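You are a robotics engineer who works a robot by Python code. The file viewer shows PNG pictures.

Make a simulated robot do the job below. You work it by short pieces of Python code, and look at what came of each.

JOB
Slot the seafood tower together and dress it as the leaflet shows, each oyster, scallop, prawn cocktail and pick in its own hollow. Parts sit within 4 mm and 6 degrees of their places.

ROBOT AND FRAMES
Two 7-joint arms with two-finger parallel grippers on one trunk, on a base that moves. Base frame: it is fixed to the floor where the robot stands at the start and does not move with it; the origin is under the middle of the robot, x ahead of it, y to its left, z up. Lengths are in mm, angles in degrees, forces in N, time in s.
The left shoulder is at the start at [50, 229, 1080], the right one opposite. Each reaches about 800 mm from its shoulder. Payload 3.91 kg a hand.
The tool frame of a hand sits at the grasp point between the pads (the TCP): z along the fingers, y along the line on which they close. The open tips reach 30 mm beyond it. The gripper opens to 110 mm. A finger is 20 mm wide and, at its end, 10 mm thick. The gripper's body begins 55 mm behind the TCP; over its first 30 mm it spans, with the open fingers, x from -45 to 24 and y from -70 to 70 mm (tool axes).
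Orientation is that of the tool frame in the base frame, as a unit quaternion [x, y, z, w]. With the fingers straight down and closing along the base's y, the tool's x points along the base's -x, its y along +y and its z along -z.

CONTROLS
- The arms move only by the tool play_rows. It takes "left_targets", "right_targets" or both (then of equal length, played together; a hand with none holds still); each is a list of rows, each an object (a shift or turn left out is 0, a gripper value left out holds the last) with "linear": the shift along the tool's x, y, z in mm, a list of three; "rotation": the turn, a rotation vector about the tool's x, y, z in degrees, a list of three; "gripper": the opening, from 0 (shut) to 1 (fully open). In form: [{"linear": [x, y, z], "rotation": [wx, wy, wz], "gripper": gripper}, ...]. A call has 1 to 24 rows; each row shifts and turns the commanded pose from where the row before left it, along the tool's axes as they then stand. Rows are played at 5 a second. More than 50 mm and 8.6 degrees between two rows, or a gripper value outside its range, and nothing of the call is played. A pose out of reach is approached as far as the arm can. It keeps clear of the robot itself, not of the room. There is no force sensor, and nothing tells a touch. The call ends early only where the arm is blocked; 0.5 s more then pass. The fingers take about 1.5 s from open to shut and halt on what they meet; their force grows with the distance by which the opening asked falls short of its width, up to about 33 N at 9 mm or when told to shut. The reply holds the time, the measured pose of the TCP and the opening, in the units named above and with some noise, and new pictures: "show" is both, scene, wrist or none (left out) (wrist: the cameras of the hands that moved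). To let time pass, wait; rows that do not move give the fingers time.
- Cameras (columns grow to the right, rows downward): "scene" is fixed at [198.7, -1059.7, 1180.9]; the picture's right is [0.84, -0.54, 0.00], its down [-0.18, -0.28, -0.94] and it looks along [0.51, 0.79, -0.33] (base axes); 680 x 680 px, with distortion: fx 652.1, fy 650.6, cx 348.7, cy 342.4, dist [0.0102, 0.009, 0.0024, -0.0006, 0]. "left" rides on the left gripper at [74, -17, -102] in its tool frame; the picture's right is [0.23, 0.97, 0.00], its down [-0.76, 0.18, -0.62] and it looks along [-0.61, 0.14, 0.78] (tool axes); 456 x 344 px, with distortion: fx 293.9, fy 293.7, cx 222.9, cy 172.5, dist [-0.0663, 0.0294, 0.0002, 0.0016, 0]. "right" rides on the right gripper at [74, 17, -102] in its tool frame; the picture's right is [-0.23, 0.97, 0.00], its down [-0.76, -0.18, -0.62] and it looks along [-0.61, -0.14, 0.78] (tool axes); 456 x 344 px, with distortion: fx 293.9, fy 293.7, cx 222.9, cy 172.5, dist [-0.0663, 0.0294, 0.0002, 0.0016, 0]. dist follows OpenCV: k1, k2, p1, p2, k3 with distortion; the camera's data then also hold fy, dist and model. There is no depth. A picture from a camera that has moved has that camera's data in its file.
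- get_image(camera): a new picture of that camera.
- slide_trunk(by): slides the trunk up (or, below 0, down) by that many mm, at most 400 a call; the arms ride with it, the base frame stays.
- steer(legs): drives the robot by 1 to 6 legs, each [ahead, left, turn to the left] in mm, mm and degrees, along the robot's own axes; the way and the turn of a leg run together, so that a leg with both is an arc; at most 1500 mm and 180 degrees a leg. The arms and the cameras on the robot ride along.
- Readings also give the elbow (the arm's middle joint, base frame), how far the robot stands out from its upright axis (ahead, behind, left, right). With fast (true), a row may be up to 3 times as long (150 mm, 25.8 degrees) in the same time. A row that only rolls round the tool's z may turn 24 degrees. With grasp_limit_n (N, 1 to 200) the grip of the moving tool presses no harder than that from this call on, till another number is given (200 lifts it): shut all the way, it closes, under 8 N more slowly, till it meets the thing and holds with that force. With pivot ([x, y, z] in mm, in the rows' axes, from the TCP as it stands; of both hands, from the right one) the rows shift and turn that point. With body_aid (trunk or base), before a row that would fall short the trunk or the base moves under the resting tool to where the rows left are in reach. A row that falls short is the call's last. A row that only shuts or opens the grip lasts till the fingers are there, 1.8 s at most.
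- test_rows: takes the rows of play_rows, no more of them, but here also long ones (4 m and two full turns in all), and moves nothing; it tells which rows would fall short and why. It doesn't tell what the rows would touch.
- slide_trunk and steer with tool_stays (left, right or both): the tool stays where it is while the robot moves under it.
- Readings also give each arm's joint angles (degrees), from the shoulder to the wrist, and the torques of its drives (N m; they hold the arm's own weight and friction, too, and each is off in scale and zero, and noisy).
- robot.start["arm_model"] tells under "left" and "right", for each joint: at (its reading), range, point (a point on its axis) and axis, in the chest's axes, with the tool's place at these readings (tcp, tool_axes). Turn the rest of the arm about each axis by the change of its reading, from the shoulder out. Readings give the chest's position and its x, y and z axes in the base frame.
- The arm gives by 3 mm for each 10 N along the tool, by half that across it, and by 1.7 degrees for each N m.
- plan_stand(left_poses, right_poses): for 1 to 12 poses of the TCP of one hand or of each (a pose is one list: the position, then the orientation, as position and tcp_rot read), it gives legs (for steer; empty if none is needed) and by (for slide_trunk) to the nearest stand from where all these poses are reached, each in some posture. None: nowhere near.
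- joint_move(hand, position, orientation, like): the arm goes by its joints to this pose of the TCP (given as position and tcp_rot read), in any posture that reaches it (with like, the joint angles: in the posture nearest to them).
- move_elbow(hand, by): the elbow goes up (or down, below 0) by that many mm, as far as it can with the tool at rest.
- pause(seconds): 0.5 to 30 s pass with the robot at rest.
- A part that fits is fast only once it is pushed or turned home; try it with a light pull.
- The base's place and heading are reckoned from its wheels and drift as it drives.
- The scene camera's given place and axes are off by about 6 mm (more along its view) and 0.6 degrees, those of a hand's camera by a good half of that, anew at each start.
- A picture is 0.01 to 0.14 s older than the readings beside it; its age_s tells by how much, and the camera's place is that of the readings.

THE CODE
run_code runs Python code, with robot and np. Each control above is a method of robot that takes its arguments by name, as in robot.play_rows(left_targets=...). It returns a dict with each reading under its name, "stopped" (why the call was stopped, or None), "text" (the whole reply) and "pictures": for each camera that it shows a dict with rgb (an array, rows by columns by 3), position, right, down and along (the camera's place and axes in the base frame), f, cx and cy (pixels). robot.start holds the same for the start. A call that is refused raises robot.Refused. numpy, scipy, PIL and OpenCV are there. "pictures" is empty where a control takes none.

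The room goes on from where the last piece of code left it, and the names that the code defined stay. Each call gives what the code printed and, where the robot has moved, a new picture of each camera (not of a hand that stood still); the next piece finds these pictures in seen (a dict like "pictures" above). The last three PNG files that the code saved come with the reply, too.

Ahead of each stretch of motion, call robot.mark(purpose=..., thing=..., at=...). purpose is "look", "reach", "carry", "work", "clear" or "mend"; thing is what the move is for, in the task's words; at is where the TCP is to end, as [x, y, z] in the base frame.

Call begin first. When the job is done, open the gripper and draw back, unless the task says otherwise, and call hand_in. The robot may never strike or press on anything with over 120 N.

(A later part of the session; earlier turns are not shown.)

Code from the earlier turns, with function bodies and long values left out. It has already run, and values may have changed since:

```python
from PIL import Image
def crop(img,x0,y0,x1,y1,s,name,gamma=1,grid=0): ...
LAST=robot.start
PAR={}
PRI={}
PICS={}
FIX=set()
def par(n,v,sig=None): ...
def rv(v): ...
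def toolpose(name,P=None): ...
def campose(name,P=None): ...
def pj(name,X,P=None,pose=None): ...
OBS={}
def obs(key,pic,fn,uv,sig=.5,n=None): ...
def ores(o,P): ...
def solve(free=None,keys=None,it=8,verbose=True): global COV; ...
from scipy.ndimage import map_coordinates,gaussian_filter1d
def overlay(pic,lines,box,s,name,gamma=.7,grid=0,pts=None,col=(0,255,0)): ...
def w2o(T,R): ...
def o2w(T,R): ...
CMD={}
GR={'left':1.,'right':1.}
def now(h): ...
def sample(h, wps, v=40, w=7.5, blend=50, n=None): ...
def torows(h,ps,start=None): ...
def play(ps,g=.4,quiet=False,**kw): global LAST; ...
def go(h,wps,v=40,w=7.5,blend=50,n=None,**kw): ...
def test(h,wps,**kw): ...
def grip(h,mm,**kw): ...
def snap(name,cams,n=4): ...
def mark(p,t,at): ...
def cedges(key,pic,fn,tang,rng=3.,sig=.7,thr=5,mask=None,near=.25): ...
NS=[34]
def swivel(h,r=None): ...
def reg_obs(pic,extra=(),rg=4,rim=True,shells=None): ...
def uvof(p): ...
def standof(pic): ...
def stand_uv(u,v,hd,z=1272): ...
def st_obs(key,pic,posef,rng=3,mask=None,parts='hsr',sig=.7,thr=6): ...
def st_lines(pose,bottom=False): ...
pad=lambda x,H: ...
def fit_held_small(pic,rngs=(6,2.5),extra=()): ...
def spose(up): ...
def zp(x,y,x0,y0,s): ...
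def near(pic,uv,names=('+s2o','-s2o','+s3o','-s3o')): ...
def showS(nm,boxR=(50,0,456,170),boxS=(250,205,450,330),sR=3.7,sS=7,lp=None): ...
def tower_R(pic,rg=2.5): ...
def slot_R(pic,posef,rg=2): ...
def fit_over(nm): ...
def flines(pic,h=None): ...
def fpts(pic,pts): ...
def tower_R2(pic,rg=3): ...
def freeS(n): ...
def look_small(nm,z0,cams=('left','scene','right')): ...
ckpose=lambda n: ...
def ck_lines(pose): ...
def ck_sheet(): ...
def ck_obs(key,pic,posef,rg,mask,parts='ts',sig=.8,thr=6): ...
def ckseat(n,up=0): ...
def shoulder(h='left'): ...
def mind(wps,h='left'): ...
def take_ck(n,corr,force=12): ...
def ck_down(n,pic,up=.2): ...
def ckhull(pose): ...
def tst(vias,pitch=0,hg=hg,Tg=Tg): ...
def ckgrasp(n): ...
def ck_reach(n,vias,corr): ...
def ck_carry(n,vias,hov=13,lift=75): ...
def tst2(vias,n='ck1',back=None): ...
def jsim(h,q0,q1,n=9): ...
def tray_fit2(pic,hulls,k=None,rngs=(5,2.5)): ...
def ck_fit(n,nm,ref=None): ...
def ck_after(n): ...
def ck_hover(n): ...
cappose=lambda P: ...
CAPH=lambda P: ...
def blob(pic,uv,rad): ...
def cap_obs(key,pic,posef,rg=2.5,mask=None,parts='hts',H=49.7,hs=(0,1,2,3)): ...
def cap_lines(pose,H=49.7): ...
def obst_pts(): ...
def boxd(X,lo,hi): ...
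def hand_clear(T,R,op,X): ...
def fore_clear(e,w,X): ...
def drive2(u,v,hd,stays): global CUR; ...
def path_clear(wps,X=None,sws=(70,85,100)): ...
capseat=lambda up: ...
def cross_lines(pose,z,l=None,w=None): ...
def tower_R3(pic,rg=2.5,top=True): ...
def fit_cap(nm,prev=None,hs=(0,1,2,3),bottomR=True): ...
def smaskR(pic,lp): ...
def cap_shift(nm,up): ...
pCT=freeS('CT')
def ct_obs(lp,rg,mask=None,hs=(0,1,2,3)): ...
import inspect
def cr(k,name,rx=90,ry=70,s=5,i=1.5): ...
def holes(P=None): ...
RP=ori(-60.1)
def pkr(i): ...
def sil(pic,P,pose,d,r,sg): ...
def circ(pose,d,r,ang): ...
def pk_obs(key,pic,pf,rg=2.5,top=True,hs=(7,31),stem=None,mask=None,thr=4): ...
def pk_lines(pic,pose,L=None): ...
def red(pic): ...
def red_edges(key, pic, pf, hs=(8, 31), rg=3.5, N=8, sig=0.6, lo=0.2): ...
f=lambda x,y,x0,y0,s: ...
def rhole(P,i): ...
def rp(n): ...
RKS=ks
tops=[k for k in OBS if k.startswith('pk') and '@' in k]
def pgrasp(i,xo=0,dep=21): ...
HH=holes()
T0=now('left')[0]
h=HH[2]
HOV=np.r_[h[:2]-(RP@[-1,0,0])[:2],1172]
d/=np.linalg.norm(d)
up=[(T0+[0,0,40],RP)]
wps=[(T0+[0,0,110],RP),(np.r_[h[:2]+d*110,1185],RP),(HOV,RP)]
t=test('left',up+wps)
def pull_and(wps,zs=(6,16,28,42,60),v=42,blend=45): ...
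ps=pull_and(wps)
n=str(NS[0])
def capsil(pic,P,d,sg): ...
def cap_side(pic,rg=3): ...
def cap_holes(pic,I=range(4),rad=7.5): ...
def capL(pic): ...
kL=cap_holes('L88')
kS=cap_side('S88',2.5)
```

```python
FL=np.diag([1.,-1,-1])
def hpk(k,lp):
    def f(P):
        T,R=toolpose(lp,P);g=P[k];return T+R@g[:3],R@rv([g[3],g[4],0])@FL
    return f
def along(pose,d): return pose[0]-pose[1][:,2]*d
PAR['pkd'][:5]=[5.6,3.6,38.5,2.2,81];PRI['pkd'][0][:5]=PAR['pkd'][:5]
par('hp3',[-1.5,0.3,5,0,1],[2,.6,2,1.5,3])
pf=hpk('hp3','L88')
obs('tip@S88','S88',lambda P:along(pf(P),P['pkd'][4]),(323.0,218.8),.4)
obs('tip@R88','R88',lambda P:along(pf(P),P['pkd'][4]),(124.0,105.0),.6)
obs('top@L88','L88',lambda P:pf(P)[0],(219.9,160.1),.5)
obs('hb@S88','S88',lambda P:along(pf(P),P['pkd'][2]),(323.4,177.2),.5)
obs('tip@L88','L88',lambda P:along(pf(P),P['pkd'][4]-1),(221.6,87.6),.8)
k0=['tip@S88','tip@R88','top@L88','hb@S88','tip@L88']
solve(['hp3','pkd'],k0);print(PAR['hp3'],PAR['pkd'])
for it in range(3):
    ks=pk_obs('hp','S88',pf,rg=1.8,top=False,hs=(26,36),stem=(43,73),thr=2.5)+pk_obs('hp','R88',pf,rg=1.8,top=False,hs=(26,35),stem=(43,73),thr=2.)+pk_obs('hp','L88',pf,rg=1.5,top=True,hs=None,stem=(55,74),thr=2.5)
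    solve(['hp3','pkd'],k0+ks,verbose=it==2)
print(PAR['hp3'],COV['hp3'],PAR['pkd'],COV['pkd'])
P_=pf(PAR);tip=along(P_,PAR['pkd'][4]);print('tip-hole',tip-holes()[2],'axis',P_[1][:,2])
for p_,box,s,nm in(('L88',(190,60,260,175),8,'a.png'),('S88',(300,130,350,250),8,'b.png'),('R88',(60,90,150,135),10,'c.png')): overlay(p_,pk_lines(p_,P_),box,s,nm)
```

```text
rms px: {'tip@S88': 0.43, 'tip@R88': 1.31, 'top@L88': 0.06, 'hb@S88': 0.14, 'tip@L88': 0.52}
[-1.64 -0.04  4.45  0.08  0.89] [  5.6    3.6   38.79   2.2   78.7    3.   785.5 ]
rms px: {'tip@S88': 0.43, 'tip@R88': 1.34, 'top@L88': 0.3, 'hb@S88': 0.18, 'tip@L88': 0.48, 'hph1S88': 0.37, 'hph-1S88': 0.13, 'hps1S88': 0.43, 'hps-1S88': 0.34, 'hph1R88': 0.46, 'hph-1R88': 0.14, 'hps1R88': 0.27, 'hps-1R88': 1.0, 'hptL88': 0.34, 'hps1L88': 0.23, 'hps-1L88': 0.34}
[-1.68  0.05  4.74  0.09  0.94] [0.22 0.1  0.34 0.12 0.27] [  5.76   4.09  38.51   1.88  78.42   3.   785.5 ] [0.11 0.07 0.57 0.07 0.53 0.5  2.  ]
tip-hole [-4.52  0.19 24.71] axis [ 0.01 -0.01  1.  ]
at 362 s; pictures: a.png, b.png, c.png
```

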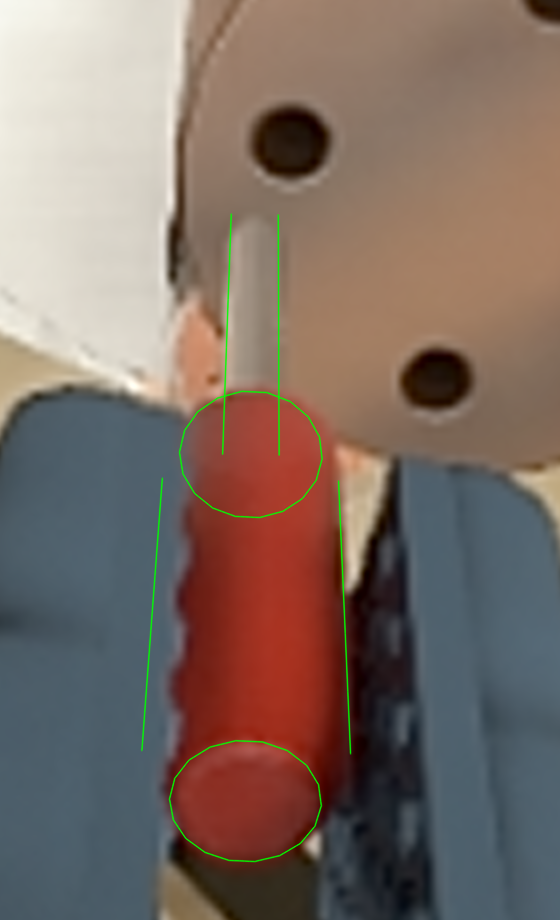

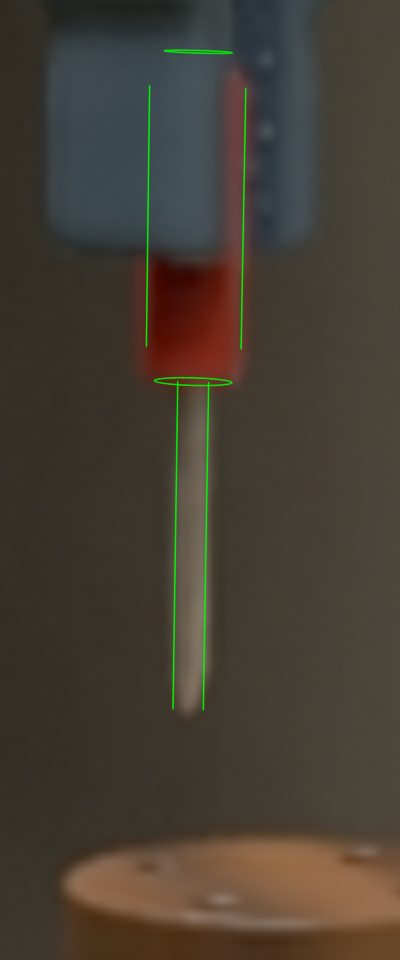

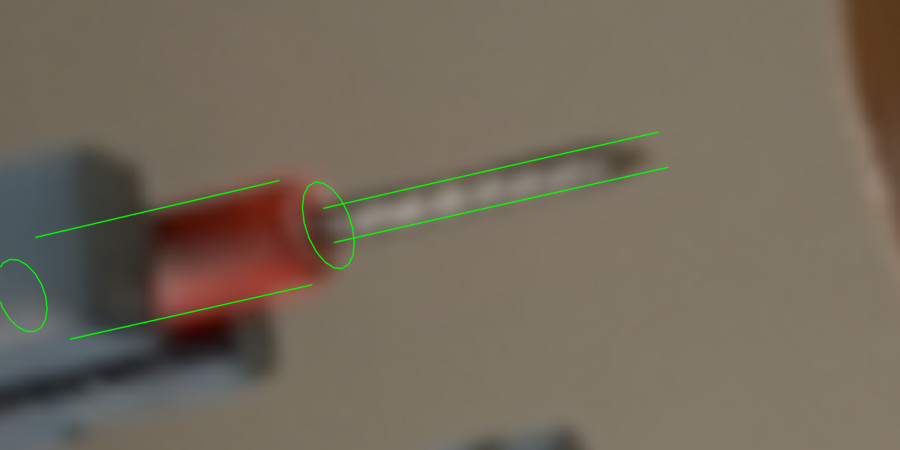

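```python
def rel(d,v=8,g_=None,n=None,R=None):
    T,R0=now('left');w=(T+np.array(d,float),R0 if R is None else R)+(() if g_ is None else (g_,))
    return go('left',[w],v=v,n=n,g=0,quiet=True)
def tipS(pic,pf):
    # lower end of the stem along its axis
    L=PAR['pkd'][4];d=np.arange(L-8,L+4.01,.1);P_=pf(PAR);X=P_[0]-np.outer(d,P_[1][:,2]);q=pj(pic,X);g=PICS[pic]['rgb'].astype(float).mean(2)
    v=map_coordinates(g,[q[:,1],q[:,0]],order=1);return d,q,v
def meas(hk,hi,I=range(4),stemS=(43,73),sides=('S','R'),draw=True,new=True,hsS=(26,36),free=()):
    if new: NS[0]+=1;snap(str(NS[0]),['left','scene','right'])
    n=str(NS[0]);lp='L'+n;pf=hpk(hk,lp);PRI['p_'+lp]=(np.zeros(6),np.array([1.5,1.5,1.,.12,.12,.12]))
    kL=cap_holes(lp,I);solve(['p_'+lp],kL,verbose=False);kL=cap_holes(lp,I)
    if 'R' in sides:
        for rg in (3,2): kR=cap_side('R'+n,rg)+tower_R3('R'+n,rg,top=False);solve(['p_R'+n],kR,verbose=False)
    for it in range(3):
        ks=[]
        for c in sides: ks+=pk_obs(hk,c+n,pf,rg=1.8,top=False,hs=hsS,stem=stemS,thr=2.2)
        ks+=pk_obs(hk,lp,pf,rg=1.5,top=True,hs=None,stem=(55,min(74,stemS[1])),thr=2.5)
        HK.setdefault(hk,[]);solve([hk,'p_'+lp]+list(free),kL+ks+[k for k in HK[hk] if k in OBS and not k.endswith(n)],verbose=1.2 if it==2 else False)
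    HK[hk]=list(dict.fromkeys(HK[hk]+ks));P_=pf(PAR);tip=along(P_,PAR['pkd'][4]);e=tip-holes()[hi]
    print(hk,PAR[hk],'pL',PAR['p_'+lp],'\n tip-hole',e,'axis deg',np.degrees(P_[1][:2,2]))
    if draw:
        a=overlay(lp,pk_lines(lp,P_)+capL(lp)[3:],(180,45,290,175),6,None);b=overlay('S'+n,pk_lines('S'+n,P_)+capL('S'+n)[3:],(300,135,372,265),6,None)
        c=overlay('R'+n,pk_lines('R'+n,P_)+capL('R'+n)[3:],(60,65,190,140),6,None);c=np.rot90(c,-1)
        Image.fromarray(np.hstack([a,b,c])).save('a.png')
    return e
HK={'hp3':k0+ks};FIX.add('pkd') if isinstance(FIX,set) else FIX.append('pkd')
rel([3.3,-.2,-19.5],v=7);print(LAST['left_position'],CMD['left'][0])
e=meas('hp3',2,I=(0,1,3))
```

```text
[538.5, -509.3, 1152.4] [ 539.93 -510.13 1153.18]
L89 cam-tcp [ 0.06  1.76 -2.25] [ 0.14 -0.01  0.14]
R89 cam-tcp [ 0.9   3.57 -0.55] [-0.02  0.11 -0.02]
rms px: {'chh1L89': 0.64, 'chh3L89': 0.39, 'hp3s-1R89': 0.9, 'hp3s1L89': 1.0, 'tip@R88': 1.38, 'hps-1R88': 0.9}
hp3 [-1.71  0.05  4.79  0.02  1.07] pL [-0.47 -0.07  0.76 -0.07  0.04  0.04] 
 tip-hole [-0.58  1.41  6.27] axis deg [ 0.71 -0.7 ]
at 363 s; pictures: scene, left, a.png
```

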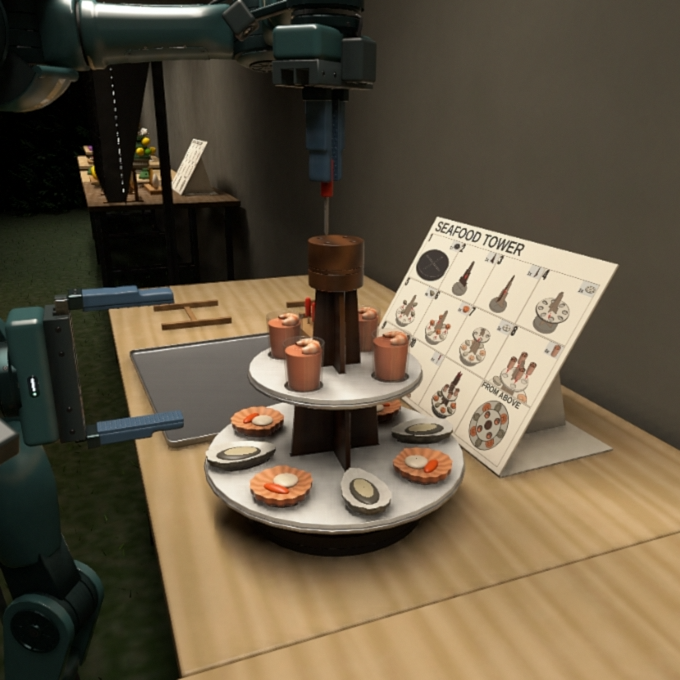

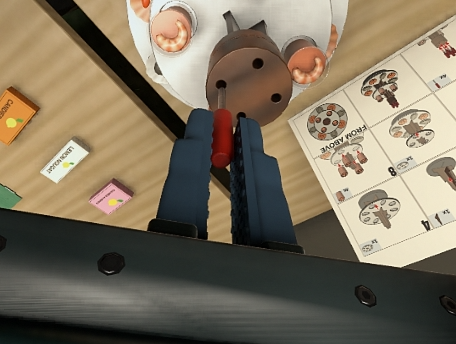

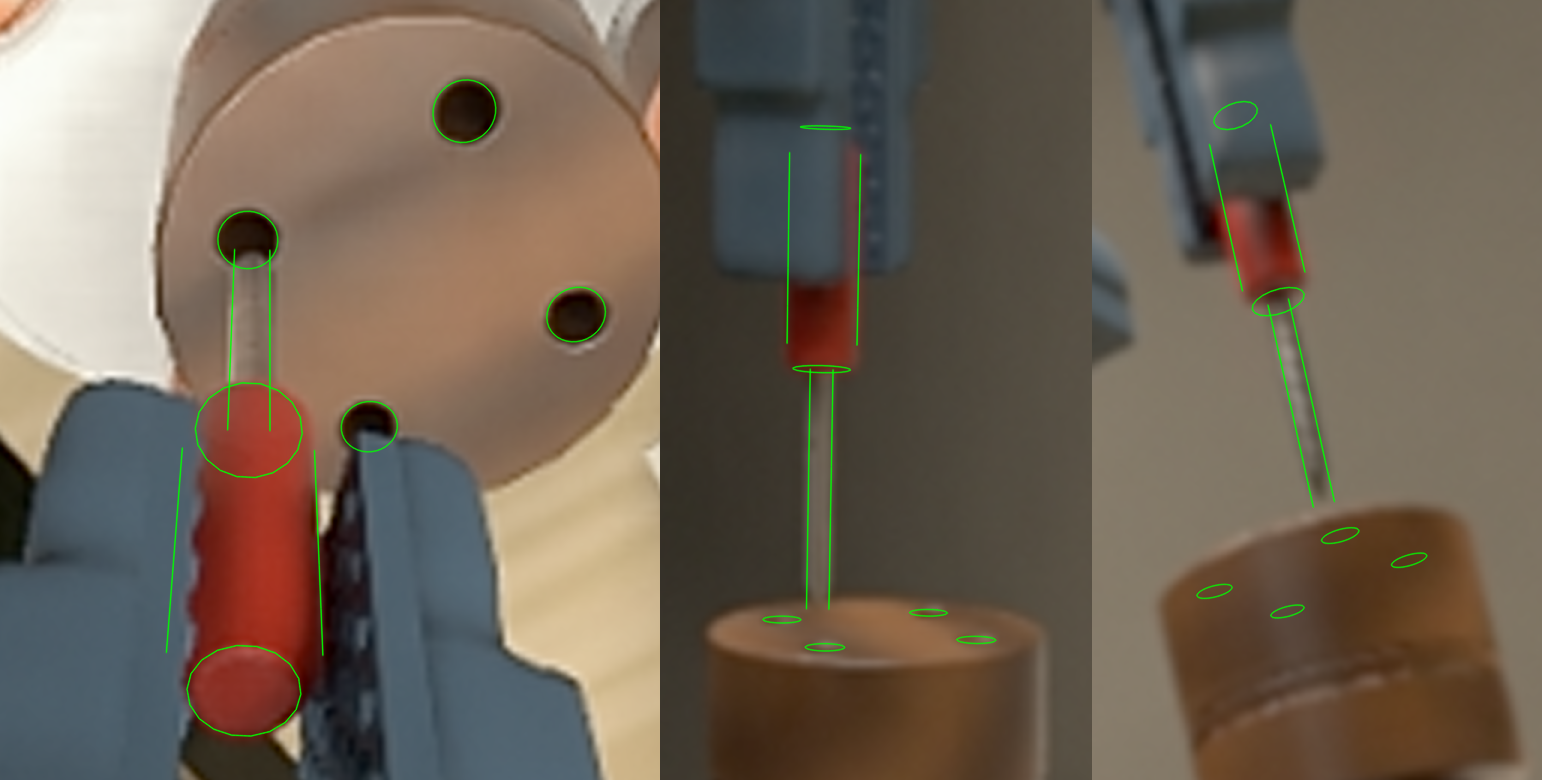

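```python
T,R0=now('left')
go('left',[(T+[.4,-1.1,-4],R0),(T+[.4,-1.1,-22.3],R0)],v=4,blend=3,g=0,quiet=True);print(LAST['left_position'],CMD['left'][0],LAST['stopped'])
e=meas('hp3',2,I=(0,1),stemS=(43,57))
```

```text
[540.5, -509.9, 1132.1] [ 540.31 -511.24 1130.88] None
L90 cam-tcp [ 0.    2.08 -0.85] [ 0.07 -0.    0.04]
R90 cam-tcp [ 0.88  3.57 -0.45] [-0.02  0.11 -0.02]
rms px: {'chh0L90': 0.56, 'chh1L90': 0.88, 'hp3h-1R90': 0.84, 'hp3s1R90': 1.42, 'hp3s1L90': 0.82, 'tip@S88': 0.48, 'tip@R88': 1.28, 'hps-1R88': 0.97, 'hp3s-1R89': 0.93, 'hp3s1L89': 1.19}
hp3 [-1.62  0.02  4.67  0.08  0.93] pL [-1.58 -1.7  -0.72 -0.08  0.05  0.07] 
 tip-hole [  0.48  -0.89 -16.1 ] axis deg [ 0.67 -0.56]
at 365 s; pictures: scene, left, a.png
```

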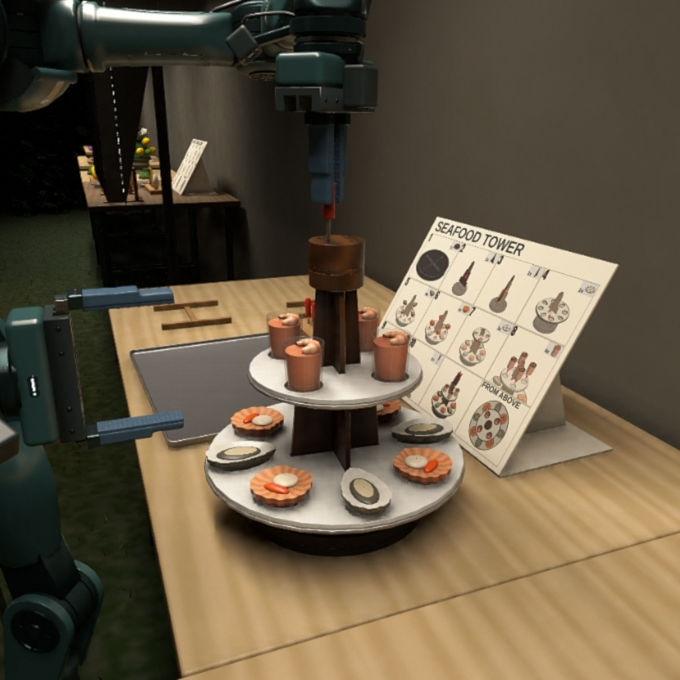

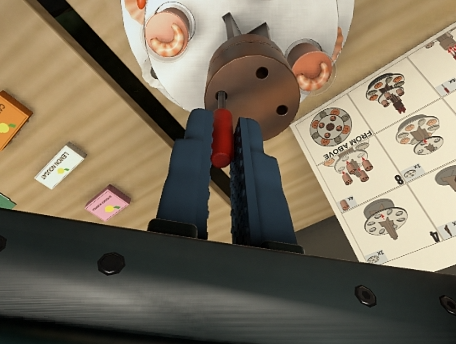

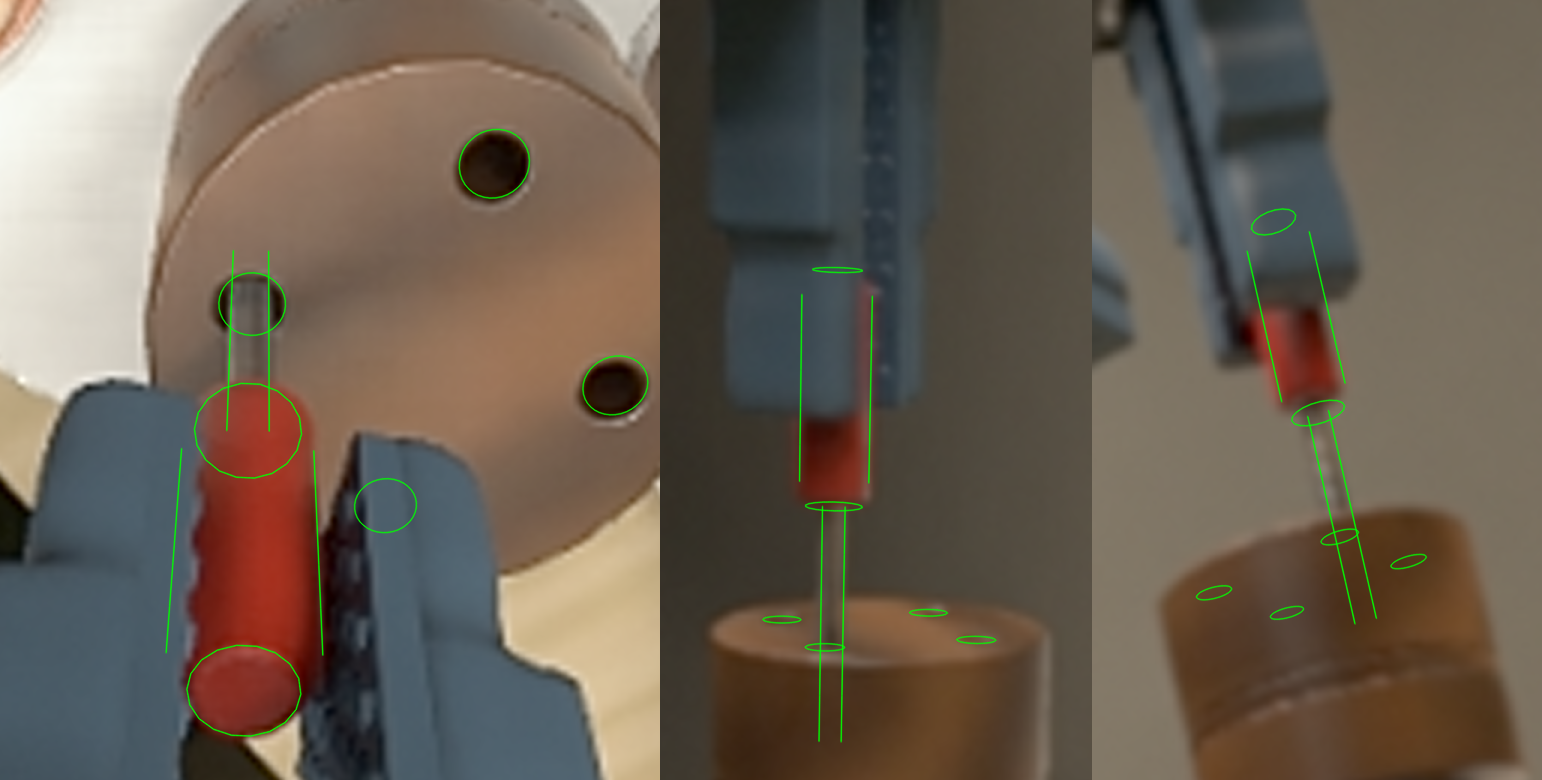

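```python
def capshift(n):
    kS=cap_side('S%d'%n,2.5);return [round(float((ores(OBS[k],PAR)*OBS[k]['sig']).mean()),2) for k in kS]
print(capshift(88),capshift(89),capshift(90))
rel([-.55,.9,-4],v=2.5);print(LAST['left_position'],CMD['left'][0],LAST['stopped'])
e=meas('hp3',2,I=(0,1),stemS=(43,54));print(capshift(NS[0]))
d=PICS['L91']['rgb'].astype(float)-PICS['L90']['rgb'];
for n in (88,90,91):
    pf=hpk('hp3','L%d'%n);k=pk_obs('tmp','L%d'%n,pf,top=True,hs=None)[0];r_=ores(OBS[k],PAR)*OBS[k]['sig'];print(n,np.linalg.lstsq(np.c_[OBS[k]['n'],np.ones(len(r_))],r_,rcond=None)[0]);del OBS[k]
```

```text
[0.08, 0.23, 0.01] [0.1, 0.07, 0.04] [0.5, 0.65, -0.06]
[541.5, -508.9, 1129.5] [ 539.77 -510.33 1126.88] None
L91 cam-tcp [-1.09  0.66  1.26] [-0.09  0.03 -0.03]
R91 cam-tcp [ 0.88  3.57 -0.45] [-0.02  0.11 -0.02]
rms px: {'chh1L91': 1.31, 'hp3h-1R91': 0.78, 'hp3s1R91': 1.34, 'hp3s1L91': 0.76, 'tip@S88': 0.52, 'tip@R88': 1.22, 'hps-1R88': 1.01, 'hp3s-1R89': 0.95, 'hp3s1L89': 1.31, 'hp3h-1R90': 0.84, 'hp3s1R90': 1.39, 'hp3s1L90': 0.79}
hp3 [-1.57  0.01  4.6   0.13  0.85] pL [-2.06 -1.31 -0.94 -0.08  0.07  0.04] 
 tip-hole [  0.5   -0.62 -19.89] axis deg [ 0.74 -0.32]
[0.47, 0.3, -0.06]
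88 [ 0.11  0.05 -0.08]
90 [ 0.18  0.04 -0.16]
91 [ 0.14  0.04 -0.17]
at 366 s; pictures: scene, left, a.png
```

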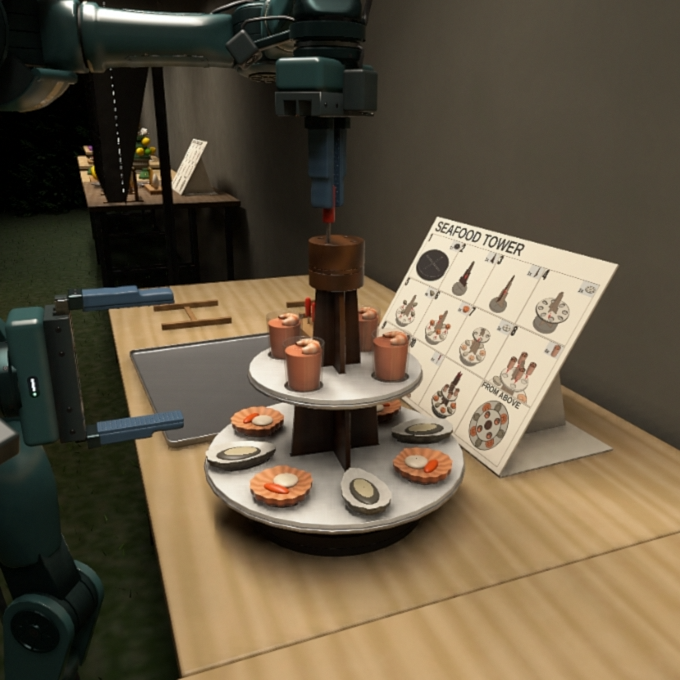

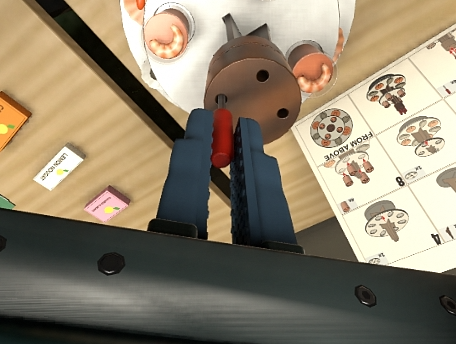

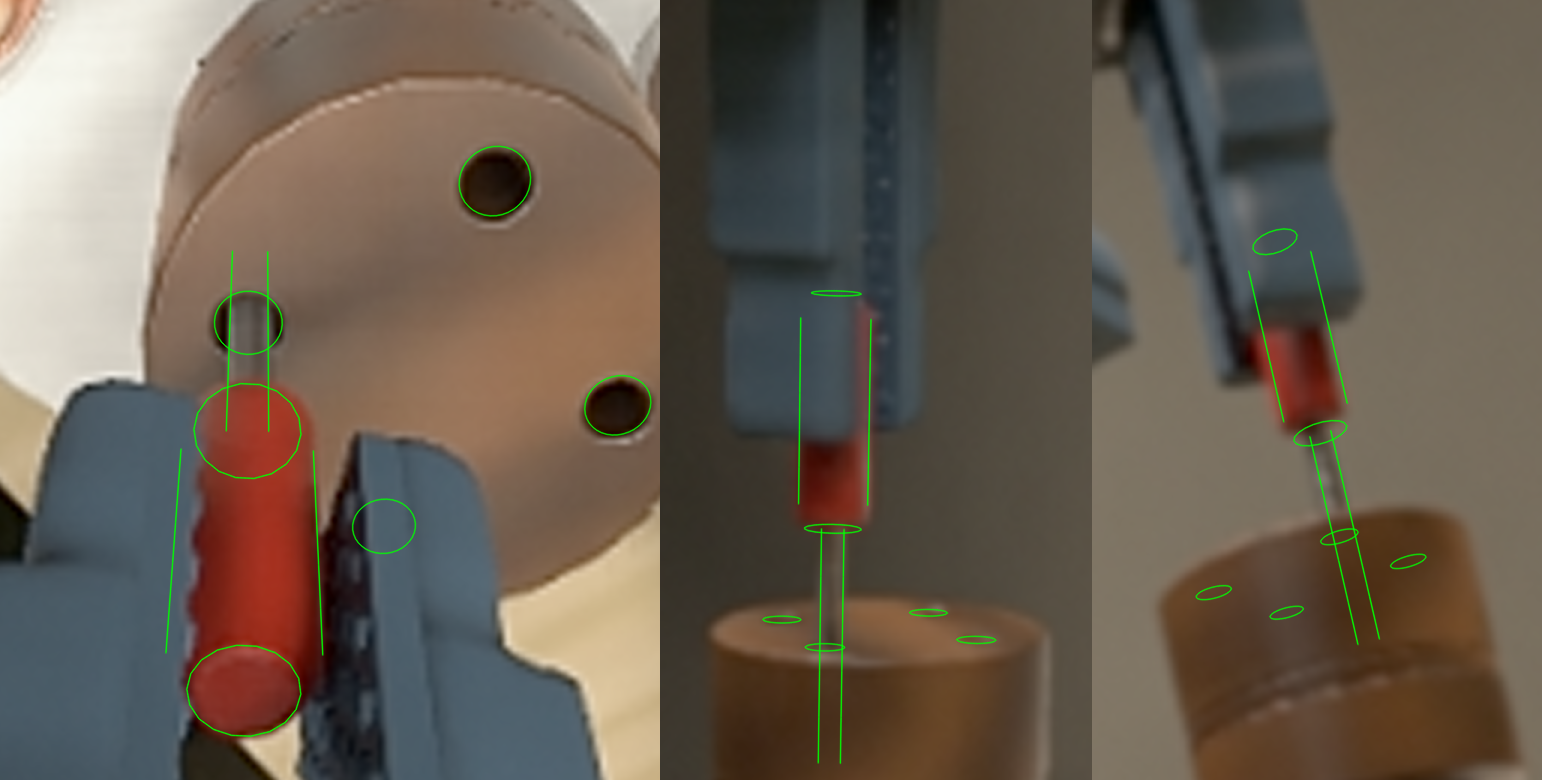

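```python
mark('clear','pick',now('left')[0]+[0,0,45])
grip('left',24,g=0)
NS[0]+=1;snap(str(NS[0]),['left','scene','right']);n=str(NS[0]);print(capshift(NS[0]))
a=crop(PICS['L'+n],180,45,290,175,6,None,.7);b=crop(PICS['S'+n],300,135,372,265,6,None,.7,grid=10);c=np.rot90(crop(PICS['R'+n],60,65,190,140,6,None,.7),-1);Image.fromarray(np.hstack([a,b,c])).save('a.png')
print(pj('S'+n,[holes()[2]+[0,0,z] for z in (0,10,15,20)]))
```

```text
t 366.1 stopped None
left world [ 549.85 -501.7  1129.4 ] meas-cmd [1.33 1.83 2.52] [-0.32  0.13  0.08] w 24.0 
  q [89.1, 28.2, -80.8, 90.0, 89.2, -98.5, 49.3] elbow [623.4, -222.3, 1275.1] 
  tq [14.4, -0.74, 5.63, -0.73, 0.08, 0.35, -0.26] chest [135.9, -210.9, 1274.6]
L92 cam-tcp [-1.09  0.66  1.26] [-0.09  0.02 -0.05]
R92 cam-tcp [ 0.9   3.57 -0.55] [-0.02  0.11 -0.02]
[0.53, 0.48, -0.04]
[[326.99 242.38]
 [326.99 232.54]
 [326.99 227.59]
 [326.99 222.61]]
at 366 s; pictures: scene, left, a.png
```

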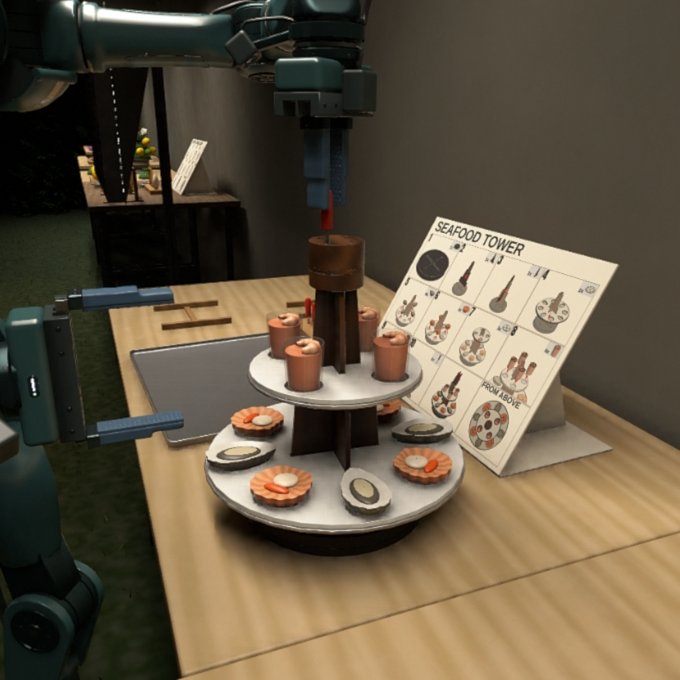

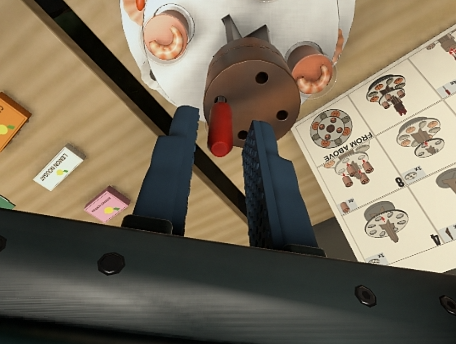

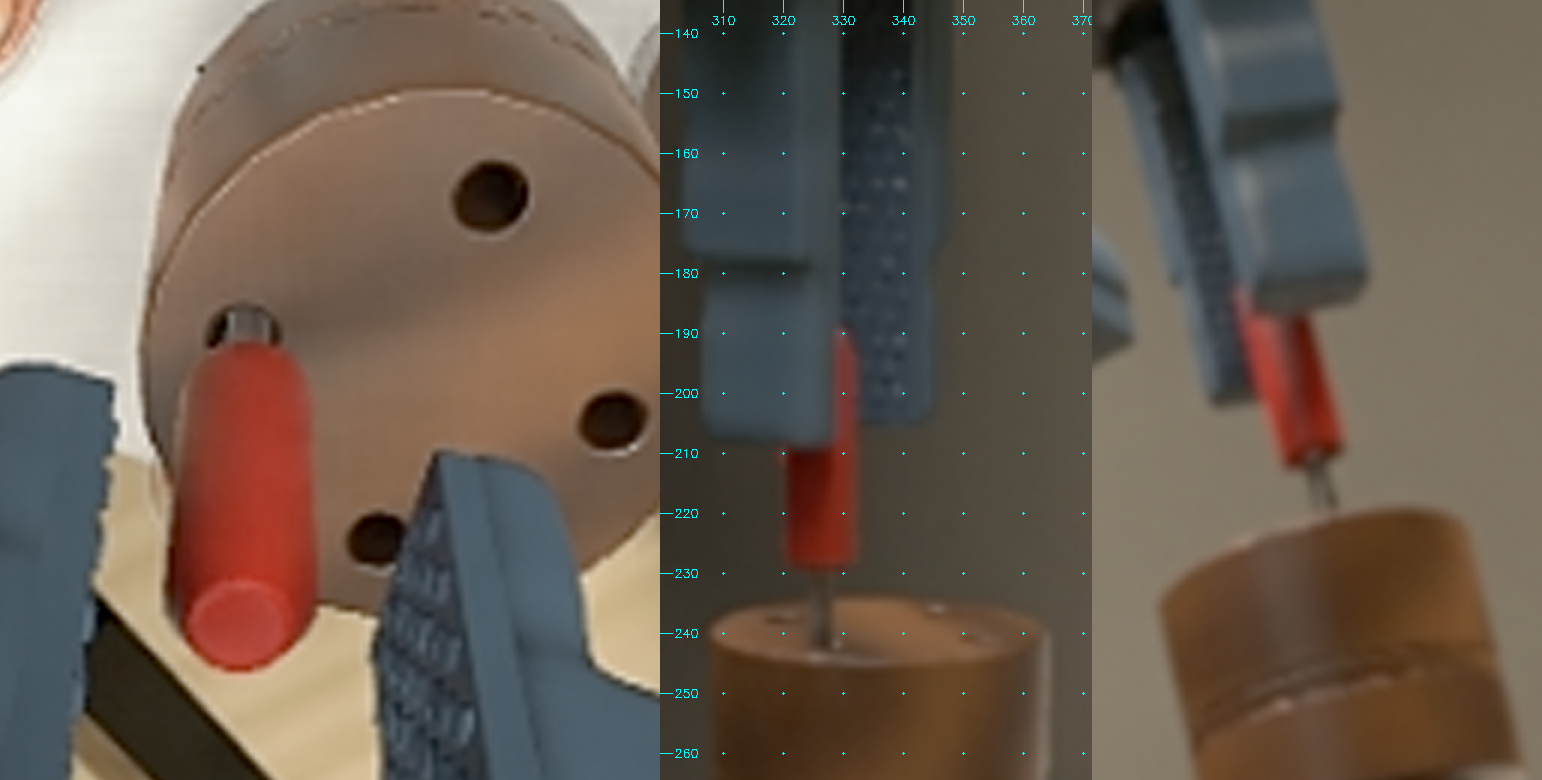

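```python
def fetch(i,xo=0,dep=21,lift=38):
    T0=now('left')[0];T=pgrasp(i,xo,dep)+[-.3,-.8,-.5];d=T[:2]-T0[:2];d/=np.linalg.norm(d)
    keep=CMD['left'];g0=GR['left'];ps=[(keep[0]+[0,0,z],keep[1],g0) for z in (7,18,30)]
    CMD['left']=(ps[-1][0],ps[-1][1])
    try:
        ps+=sample('left',[(T0+[0,0,lift+18],RP,g0),(np.r_[T0[:2]+d*110,T0[2]+lift+10],RP,30/110),(T+[0,0,105],RP,30/110),(T+[0,0,45],RP,30/110)],v=42,blend=30)[:-1]
    finally: CMD['left']=keep
    R_=ps[-1][1];To=w2o(T,RP)[0]
    z0=ps[-1][0][2]-To[2];zs=[z for z in (38,24,13,5,0) if z<z0-8]
    ps+=[(To+[0,0,z],R_,30/110) for z in zs]
    return T,ps
T,ps=fetch(2);print(len(ps),np.round([o2w(p[0],p[1])[0] for p in ps]),[round(np.linalg.norm(a[0]-b[0])) for a,b in zip(ps[1:],ps[:-1])],[round(p[2]*110) for p in ps])
print(robot.test_rows(left_targets=torows('left',ps[:24]))['text'])
```

```text
25 [[ 549. -504. 1134.]
 [ 549. -504. 1145.]
 [ 549. -504. 1157.]
 [ 550. -502. 1178.]
 [ 568. -471. 1180.]
 [ 588. -436. 1177.]
 [ 607. -403. 1169.]
 [ 625. -372. 1152.]
 [ 643. -341. 1133.]
 [ 661. -310. 1114.]
 [ 679. -280. 1096.]
 [ 697. -249. 1077.]
 [ 715. -218. 1058.]
 [ 732. -188. 1039.]
 [ 750. -157. 1020.]
 [ 768. -127. 1001.]
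 [ 786.  -96.  982.]
 [ 804.  -65.  963.]
 [ 817.  -42.  940.]
 [ 820.  -38.  902.]
 [ 820.  -38.  879.]
 [ 820.  -38.  865.]
 [ 820.  -38.  854.]
 [ 820.  -38.  846.]
 [ 820.  -38.  841.]] [11, 12, 22, 36, 40, 39, 40, 40, 40, 40, 40, 40, 40, 40, 40, 40, 40, 36, 37, 23, 14, 11, 8, 5] [24, 24, 24, 24, 26, 28, 30, 30, 30, 30, 30, 30, 30, 30, 30, 30, 30, 30, 30, 30, 30, 30, 30, 30, 30]
every row is in reach
at 366 s; pictures: scene
```

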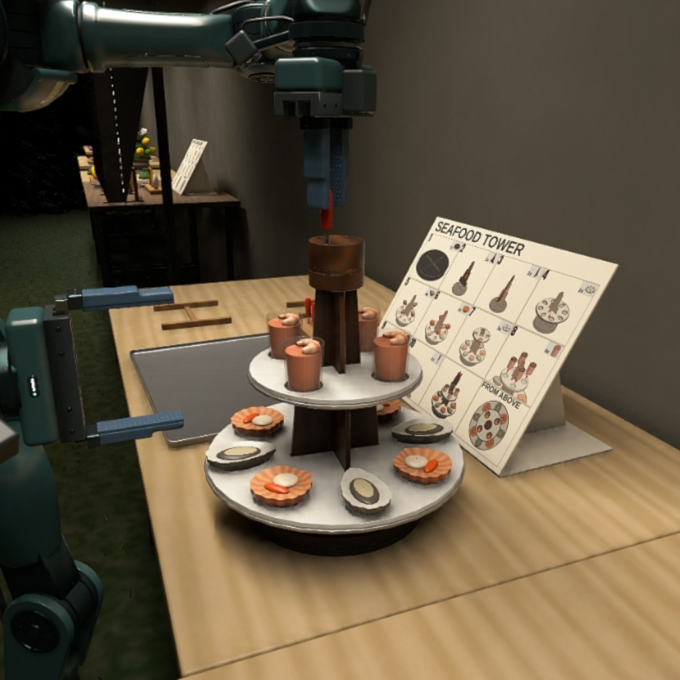

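```python
def thin(ps):
    ps=list(ps)
    if len(ps)>24: k=CMD['left'];ps=[(k[0]+[0,0,z],k[1],ps[0][2]) for z in (10,28)]+ps[3:]
    return ps
def at_rack(i):
    NS[0]+=1;snap(str(NS[0]),['left']);n='L%d'%NS[0];PRI['p_'+n]=(np.zeros(6),np.array([1.5,1.5,.8,.1,.1,.1]))
    for it in range(3):
        ks=[]
        for j in range(i,max(i-3,-1),-1): ks+=pk_obs('pk%d'%j,n,pkr(j),rg=3.5 if it==0 else 2,top=True,hs=(8,32))
        solve(['p_'+n],ks,verbose=False)
    t,R=toolpose(n,PAR);print('p',PAR['p_'+n],'top in tool',R.T@(PAR['pk%d'%i]-t),'hole in tool',R.T@(rhole(PAR,i)-t))
    overlay(n,sum([pk_lines(n,pkr(j)(PAR),54) for j in range(i,max(i-3,-1),-1)],[]),(130,0,430,240),3.6,'a.png')
    return R.T@(rhole(PAR,i)-t)
PAR['pkd'][1]=3.9
ps=thin(ps);print(len(ps));mark('reach','pick',T);play({'left':ps});at_rack(2)
```

```text
24
t 371.3 stopped None
left world [819.88 -36.44 839.9 ] meas-cmd [ 0.13  1.15 -1.5 ] [-0.33 -0.34  0.19] w 29.9 
  q [53.9, 77.5, -97.2, 63.6, 104.4, -48.4, -31.2] elbow [611.2, 48.3, 1225.1] 
  tq [6.66, 7.76, 3.28, -1.85, 0.07, 0.4, -0.18] chest [135.9, -210.7, 1277.7]
L93 cam-tcp [-0.74  0.87 -1.12] [0.02 0.11 0.16]
p [ 0.38 -0.84 -0.82 -0.06  0.07  0.17] top in tool [ 0.66 -3.    2.35] hole in tool [ 2.1   0.2  56.79]
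at 371 s; pictures: scene, left, a.png
```

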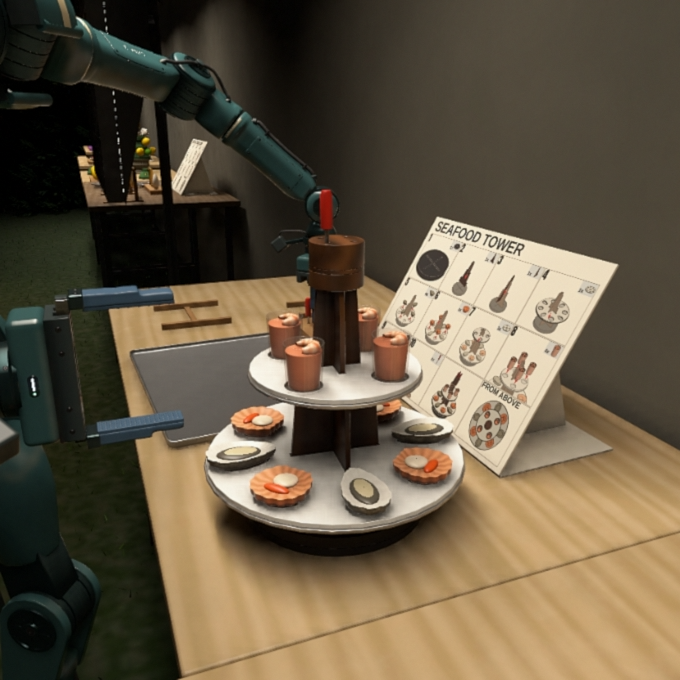

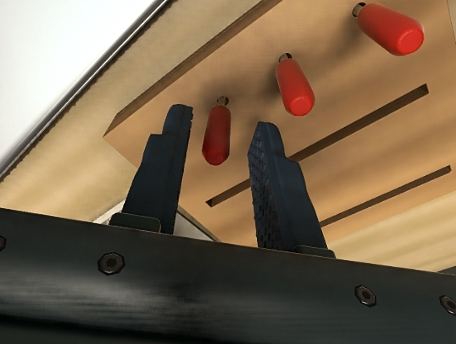

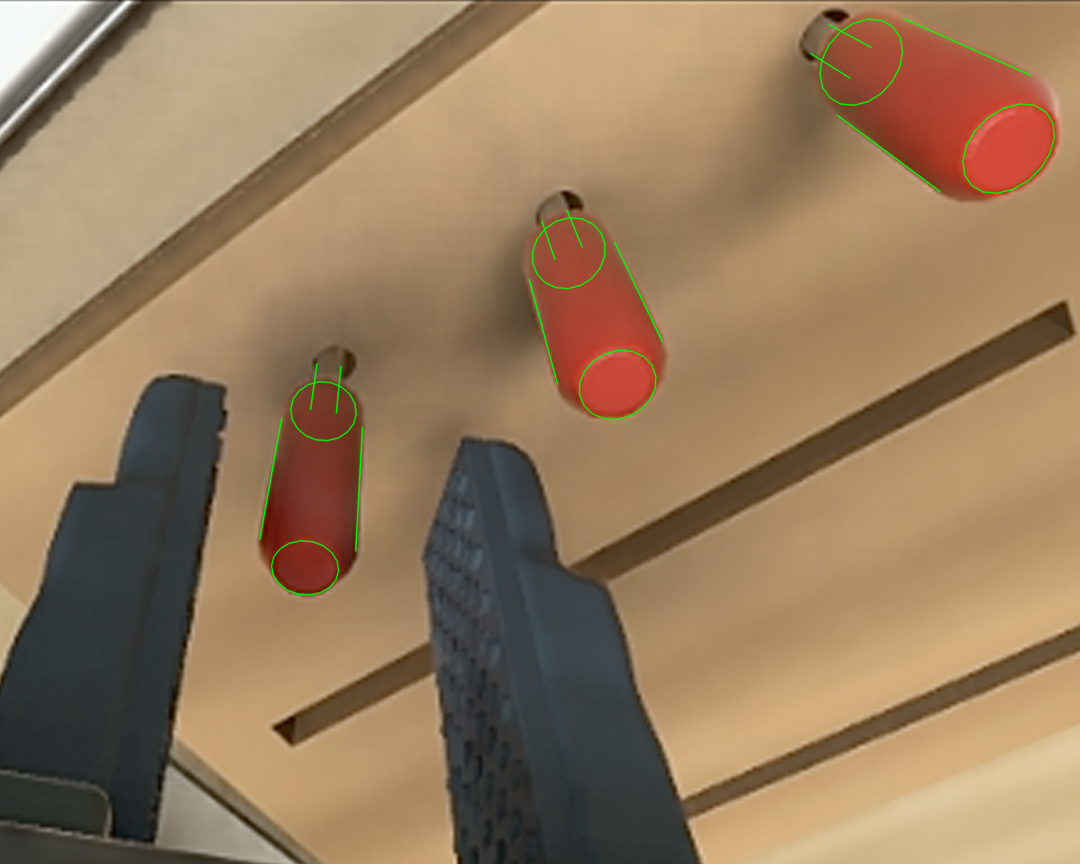

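```python
def take(i,top):
    r=grip('left',0,grasp_limit_n=8,quiet=True);w=LAST['left_gripper_width'];print('width',w)
    par('hp%d'%i,[top[0]-.1,0.05,top[2],0.1,.9],[1.5,.3,1.2,.6,1.5]);return 9.5<w<12.5
def bring(i,hi,via=None,hover=8,bias=(1.5,-.5,-.5),zv=30):
    g=PAR['hp%d'%i];tipT=g[:3]+rv([g[3],g[4],0])@np.array([0,0,PAR['pkd'][4]])
    h=holes()[hi];H=h+[0,0,hover]-RP@tipT+np.array(bias);T0=now('left')[0];d=T0[:2]-H[:2];d/=np.linalg.norm(d)
    via=via(H) if via else [np.r_[H[:2]+d*100,H[2]+zv]]
    ps=pull_and([(T0+[0,0,110],RP)]+[(v,RP) for v in via]+[(H+[0,0,zv],RP)],zs=(7,18,32,52),v=44,blend=45)
    Ho=w2o(H,RP)[0];ps+=[(Ho+[0,0,z],ps[-1][1],0.) for z in (zv*.55,zv*.2,0)]
    return H,ps
top=(lambda t,R:R.T@(PAR['pk2']-t))(*toolpose('L93',PAR))
if take(2,top):
    H,ps=bring(2,0);print(len(ps),H,np.round([o2w(p[0],p[1])[0] for p in ps[-8:]]))
    t=robot.test_rows(left_targets=torows('left',ps[:24]))['text'];print(t)
    if 'every' in t and len(ps)<=24:
        mark('carry','pick',H-[0,0,33]);play({'left':ps});e=meas('hp2',0,I=(0,1))
```

```text
width 11.2
23 [ 583.48 -487.1  1153.08] [[ 647. -366. 1162.]
 [ 629. -399. 1177.]
 [ 611. -435. 1183.]
 [ 591. -472. 1183.]
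 [ 583. -487. 1183.]
 [ 583. -487. 1170.]
 [ 583. -487. 1159.]
 [ 583. -487. 1153.]]
every row is in reach
t 378.3 stopped None
left world [ 582.63 -487.18 1153.5 ] meas-cmd [-0.85 -0.06  0.42] [ 0.1  -0.06 -0.07] w 11.2 
  q [92.4, 31.6, -79.8, 87.7, 91.7, -101.4, 44.0] elbow [632.0, -204.3, 1286.5] 
  tq [14.22, -0.54, 5.27, -1.01, 0.0, 0.39, -0.14] chest [136.8, -211.1, 1270.0]
L94 cam-tcp [-0.75  1.83 -1.85] [ 0.18  0.05 -0.18]
R94 cam-tcp [ 0.79  3.47 -0.47] [-0.02  0.11 -0.02]
rms px: {'hp2s1R94': 0.93}
hp2 [ 0.98 -0.14  0.98 -0.16  0.2 ] pL [-1.73 -1.02 -0.33 -0.03  0.    0.02] 
 tip-hole [ 0.27 -1.81  9.89] axis deg [-0.   -0.31]
at 378 s; pictures: scene, left, a.png
```

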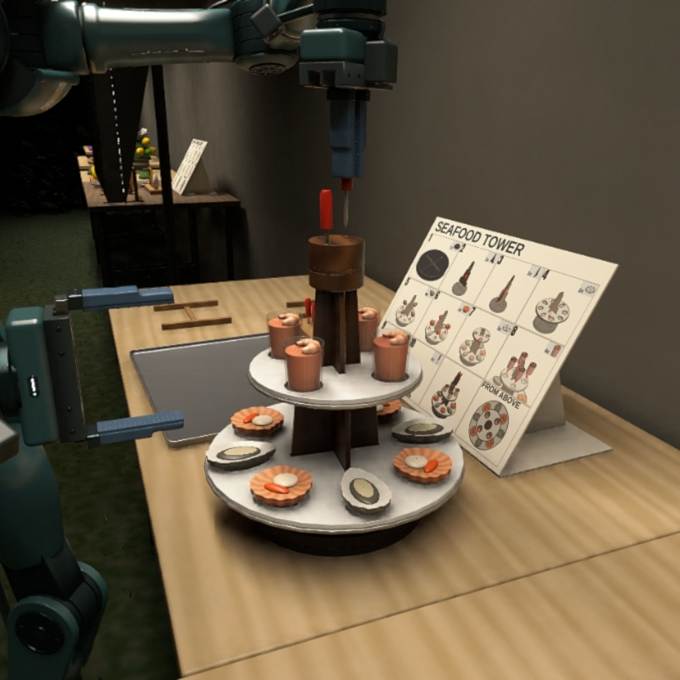

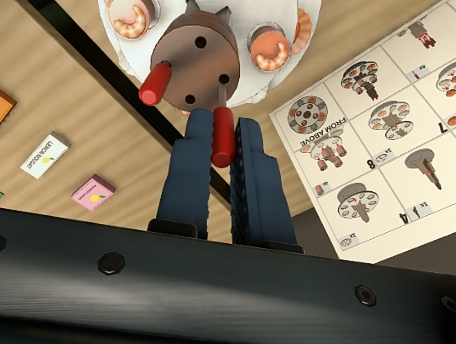

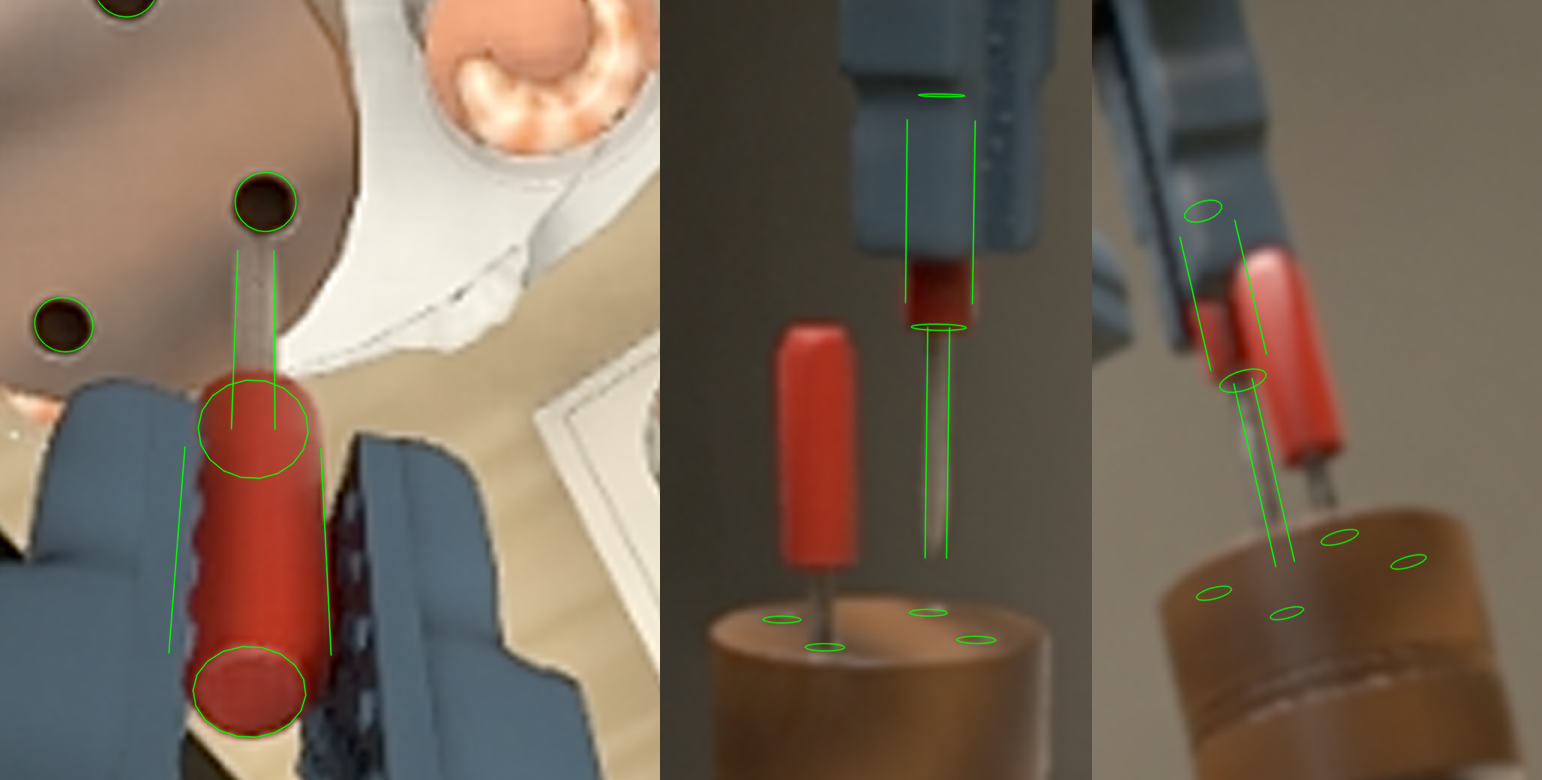

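```python
print(PAR['CT'],PRI.get('CT'))
CT0=PAR['CT'].copy()
def hb_obs(hk,lp):
    pf=hpk(hk,lp);c=campose(lp)[0]-pf(PAR)[0];R=pf(PAR)[1];c=R.T@c;az=np.degrees(np.arctan2(c[1],c[0]));a=az+np.linspace(-55,55,9)
    fn=lambda P,e=0:circ(pf(P),P['pkd'][2],P['hbr'][0],a+e);k=hk+'b'+lp;cedges(k,lp,fn,lambda P:fn(P,1),rng=2.5,sig=.5,thr=3);return [k] if k in OBS else []
par('hbr',[4.8],1)
for it in range(2):
    k=hb_obs('hp3','L88')+hb_obs('hp3','L89');solve(['hbr'],k,verbose=it==1)
print(PAR['hbr'])
def zS(hk,n,d0,key):
    # height of an end of the pick, from the scene picture
    pf=hpk(hk,'L'+n);P_=pf(PAR);d=d0+np.arange(-3.5,3.51,.1);X=P_[0]-np.outer(d,P_[1][:,2]);q=pj('S'+n,X);im=PICS['S'+n]['rgb'].astype(float)
    g=im[...,0]-im[...,1] if key=='hb' else im.mean(2);v=map_coordinates(g,[q[:,1],q[:,0]],order=1);m=(v[:10].mean()+v[-10:].mean())/2
    i=np.where((v[:-1]>=m)&(v[1:]<m))[0];return (d[i[-1]]-d0,q[i[-1]]) if len(i) else (None,None)
for n in('88','89'): print(zS('hp3',n,PAR['pkd'][2],'hb')[0],zS('hp3',n,PAR['pkd'][4],'tip')[0])
print(zS('hp2','94',PAR['pkd'][2],'hb')[0],zS('hp2','94',PAR['pkd'][4],'tip')[0])
```

```text
[ 564.53 -494.58 1064.82   -0.02   -0.01    1.22] (array([ 565.09, -494.53, 1064.5 ,    0.  ,    0.  ,    0.  ]), array([2. , 2. , 2. , 0.5, 0.5, 3. ]))
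rms px: {'hp3bL88': 0.22, 'hp3bL89': 0.34}
[4.92]
0.30000000000000426 0.29999999999999716
0.5 -2.700000000000003
0.9000000000000057 -1.7999999999999972
at 378 s; pictures: none, as the robot has not moved
```

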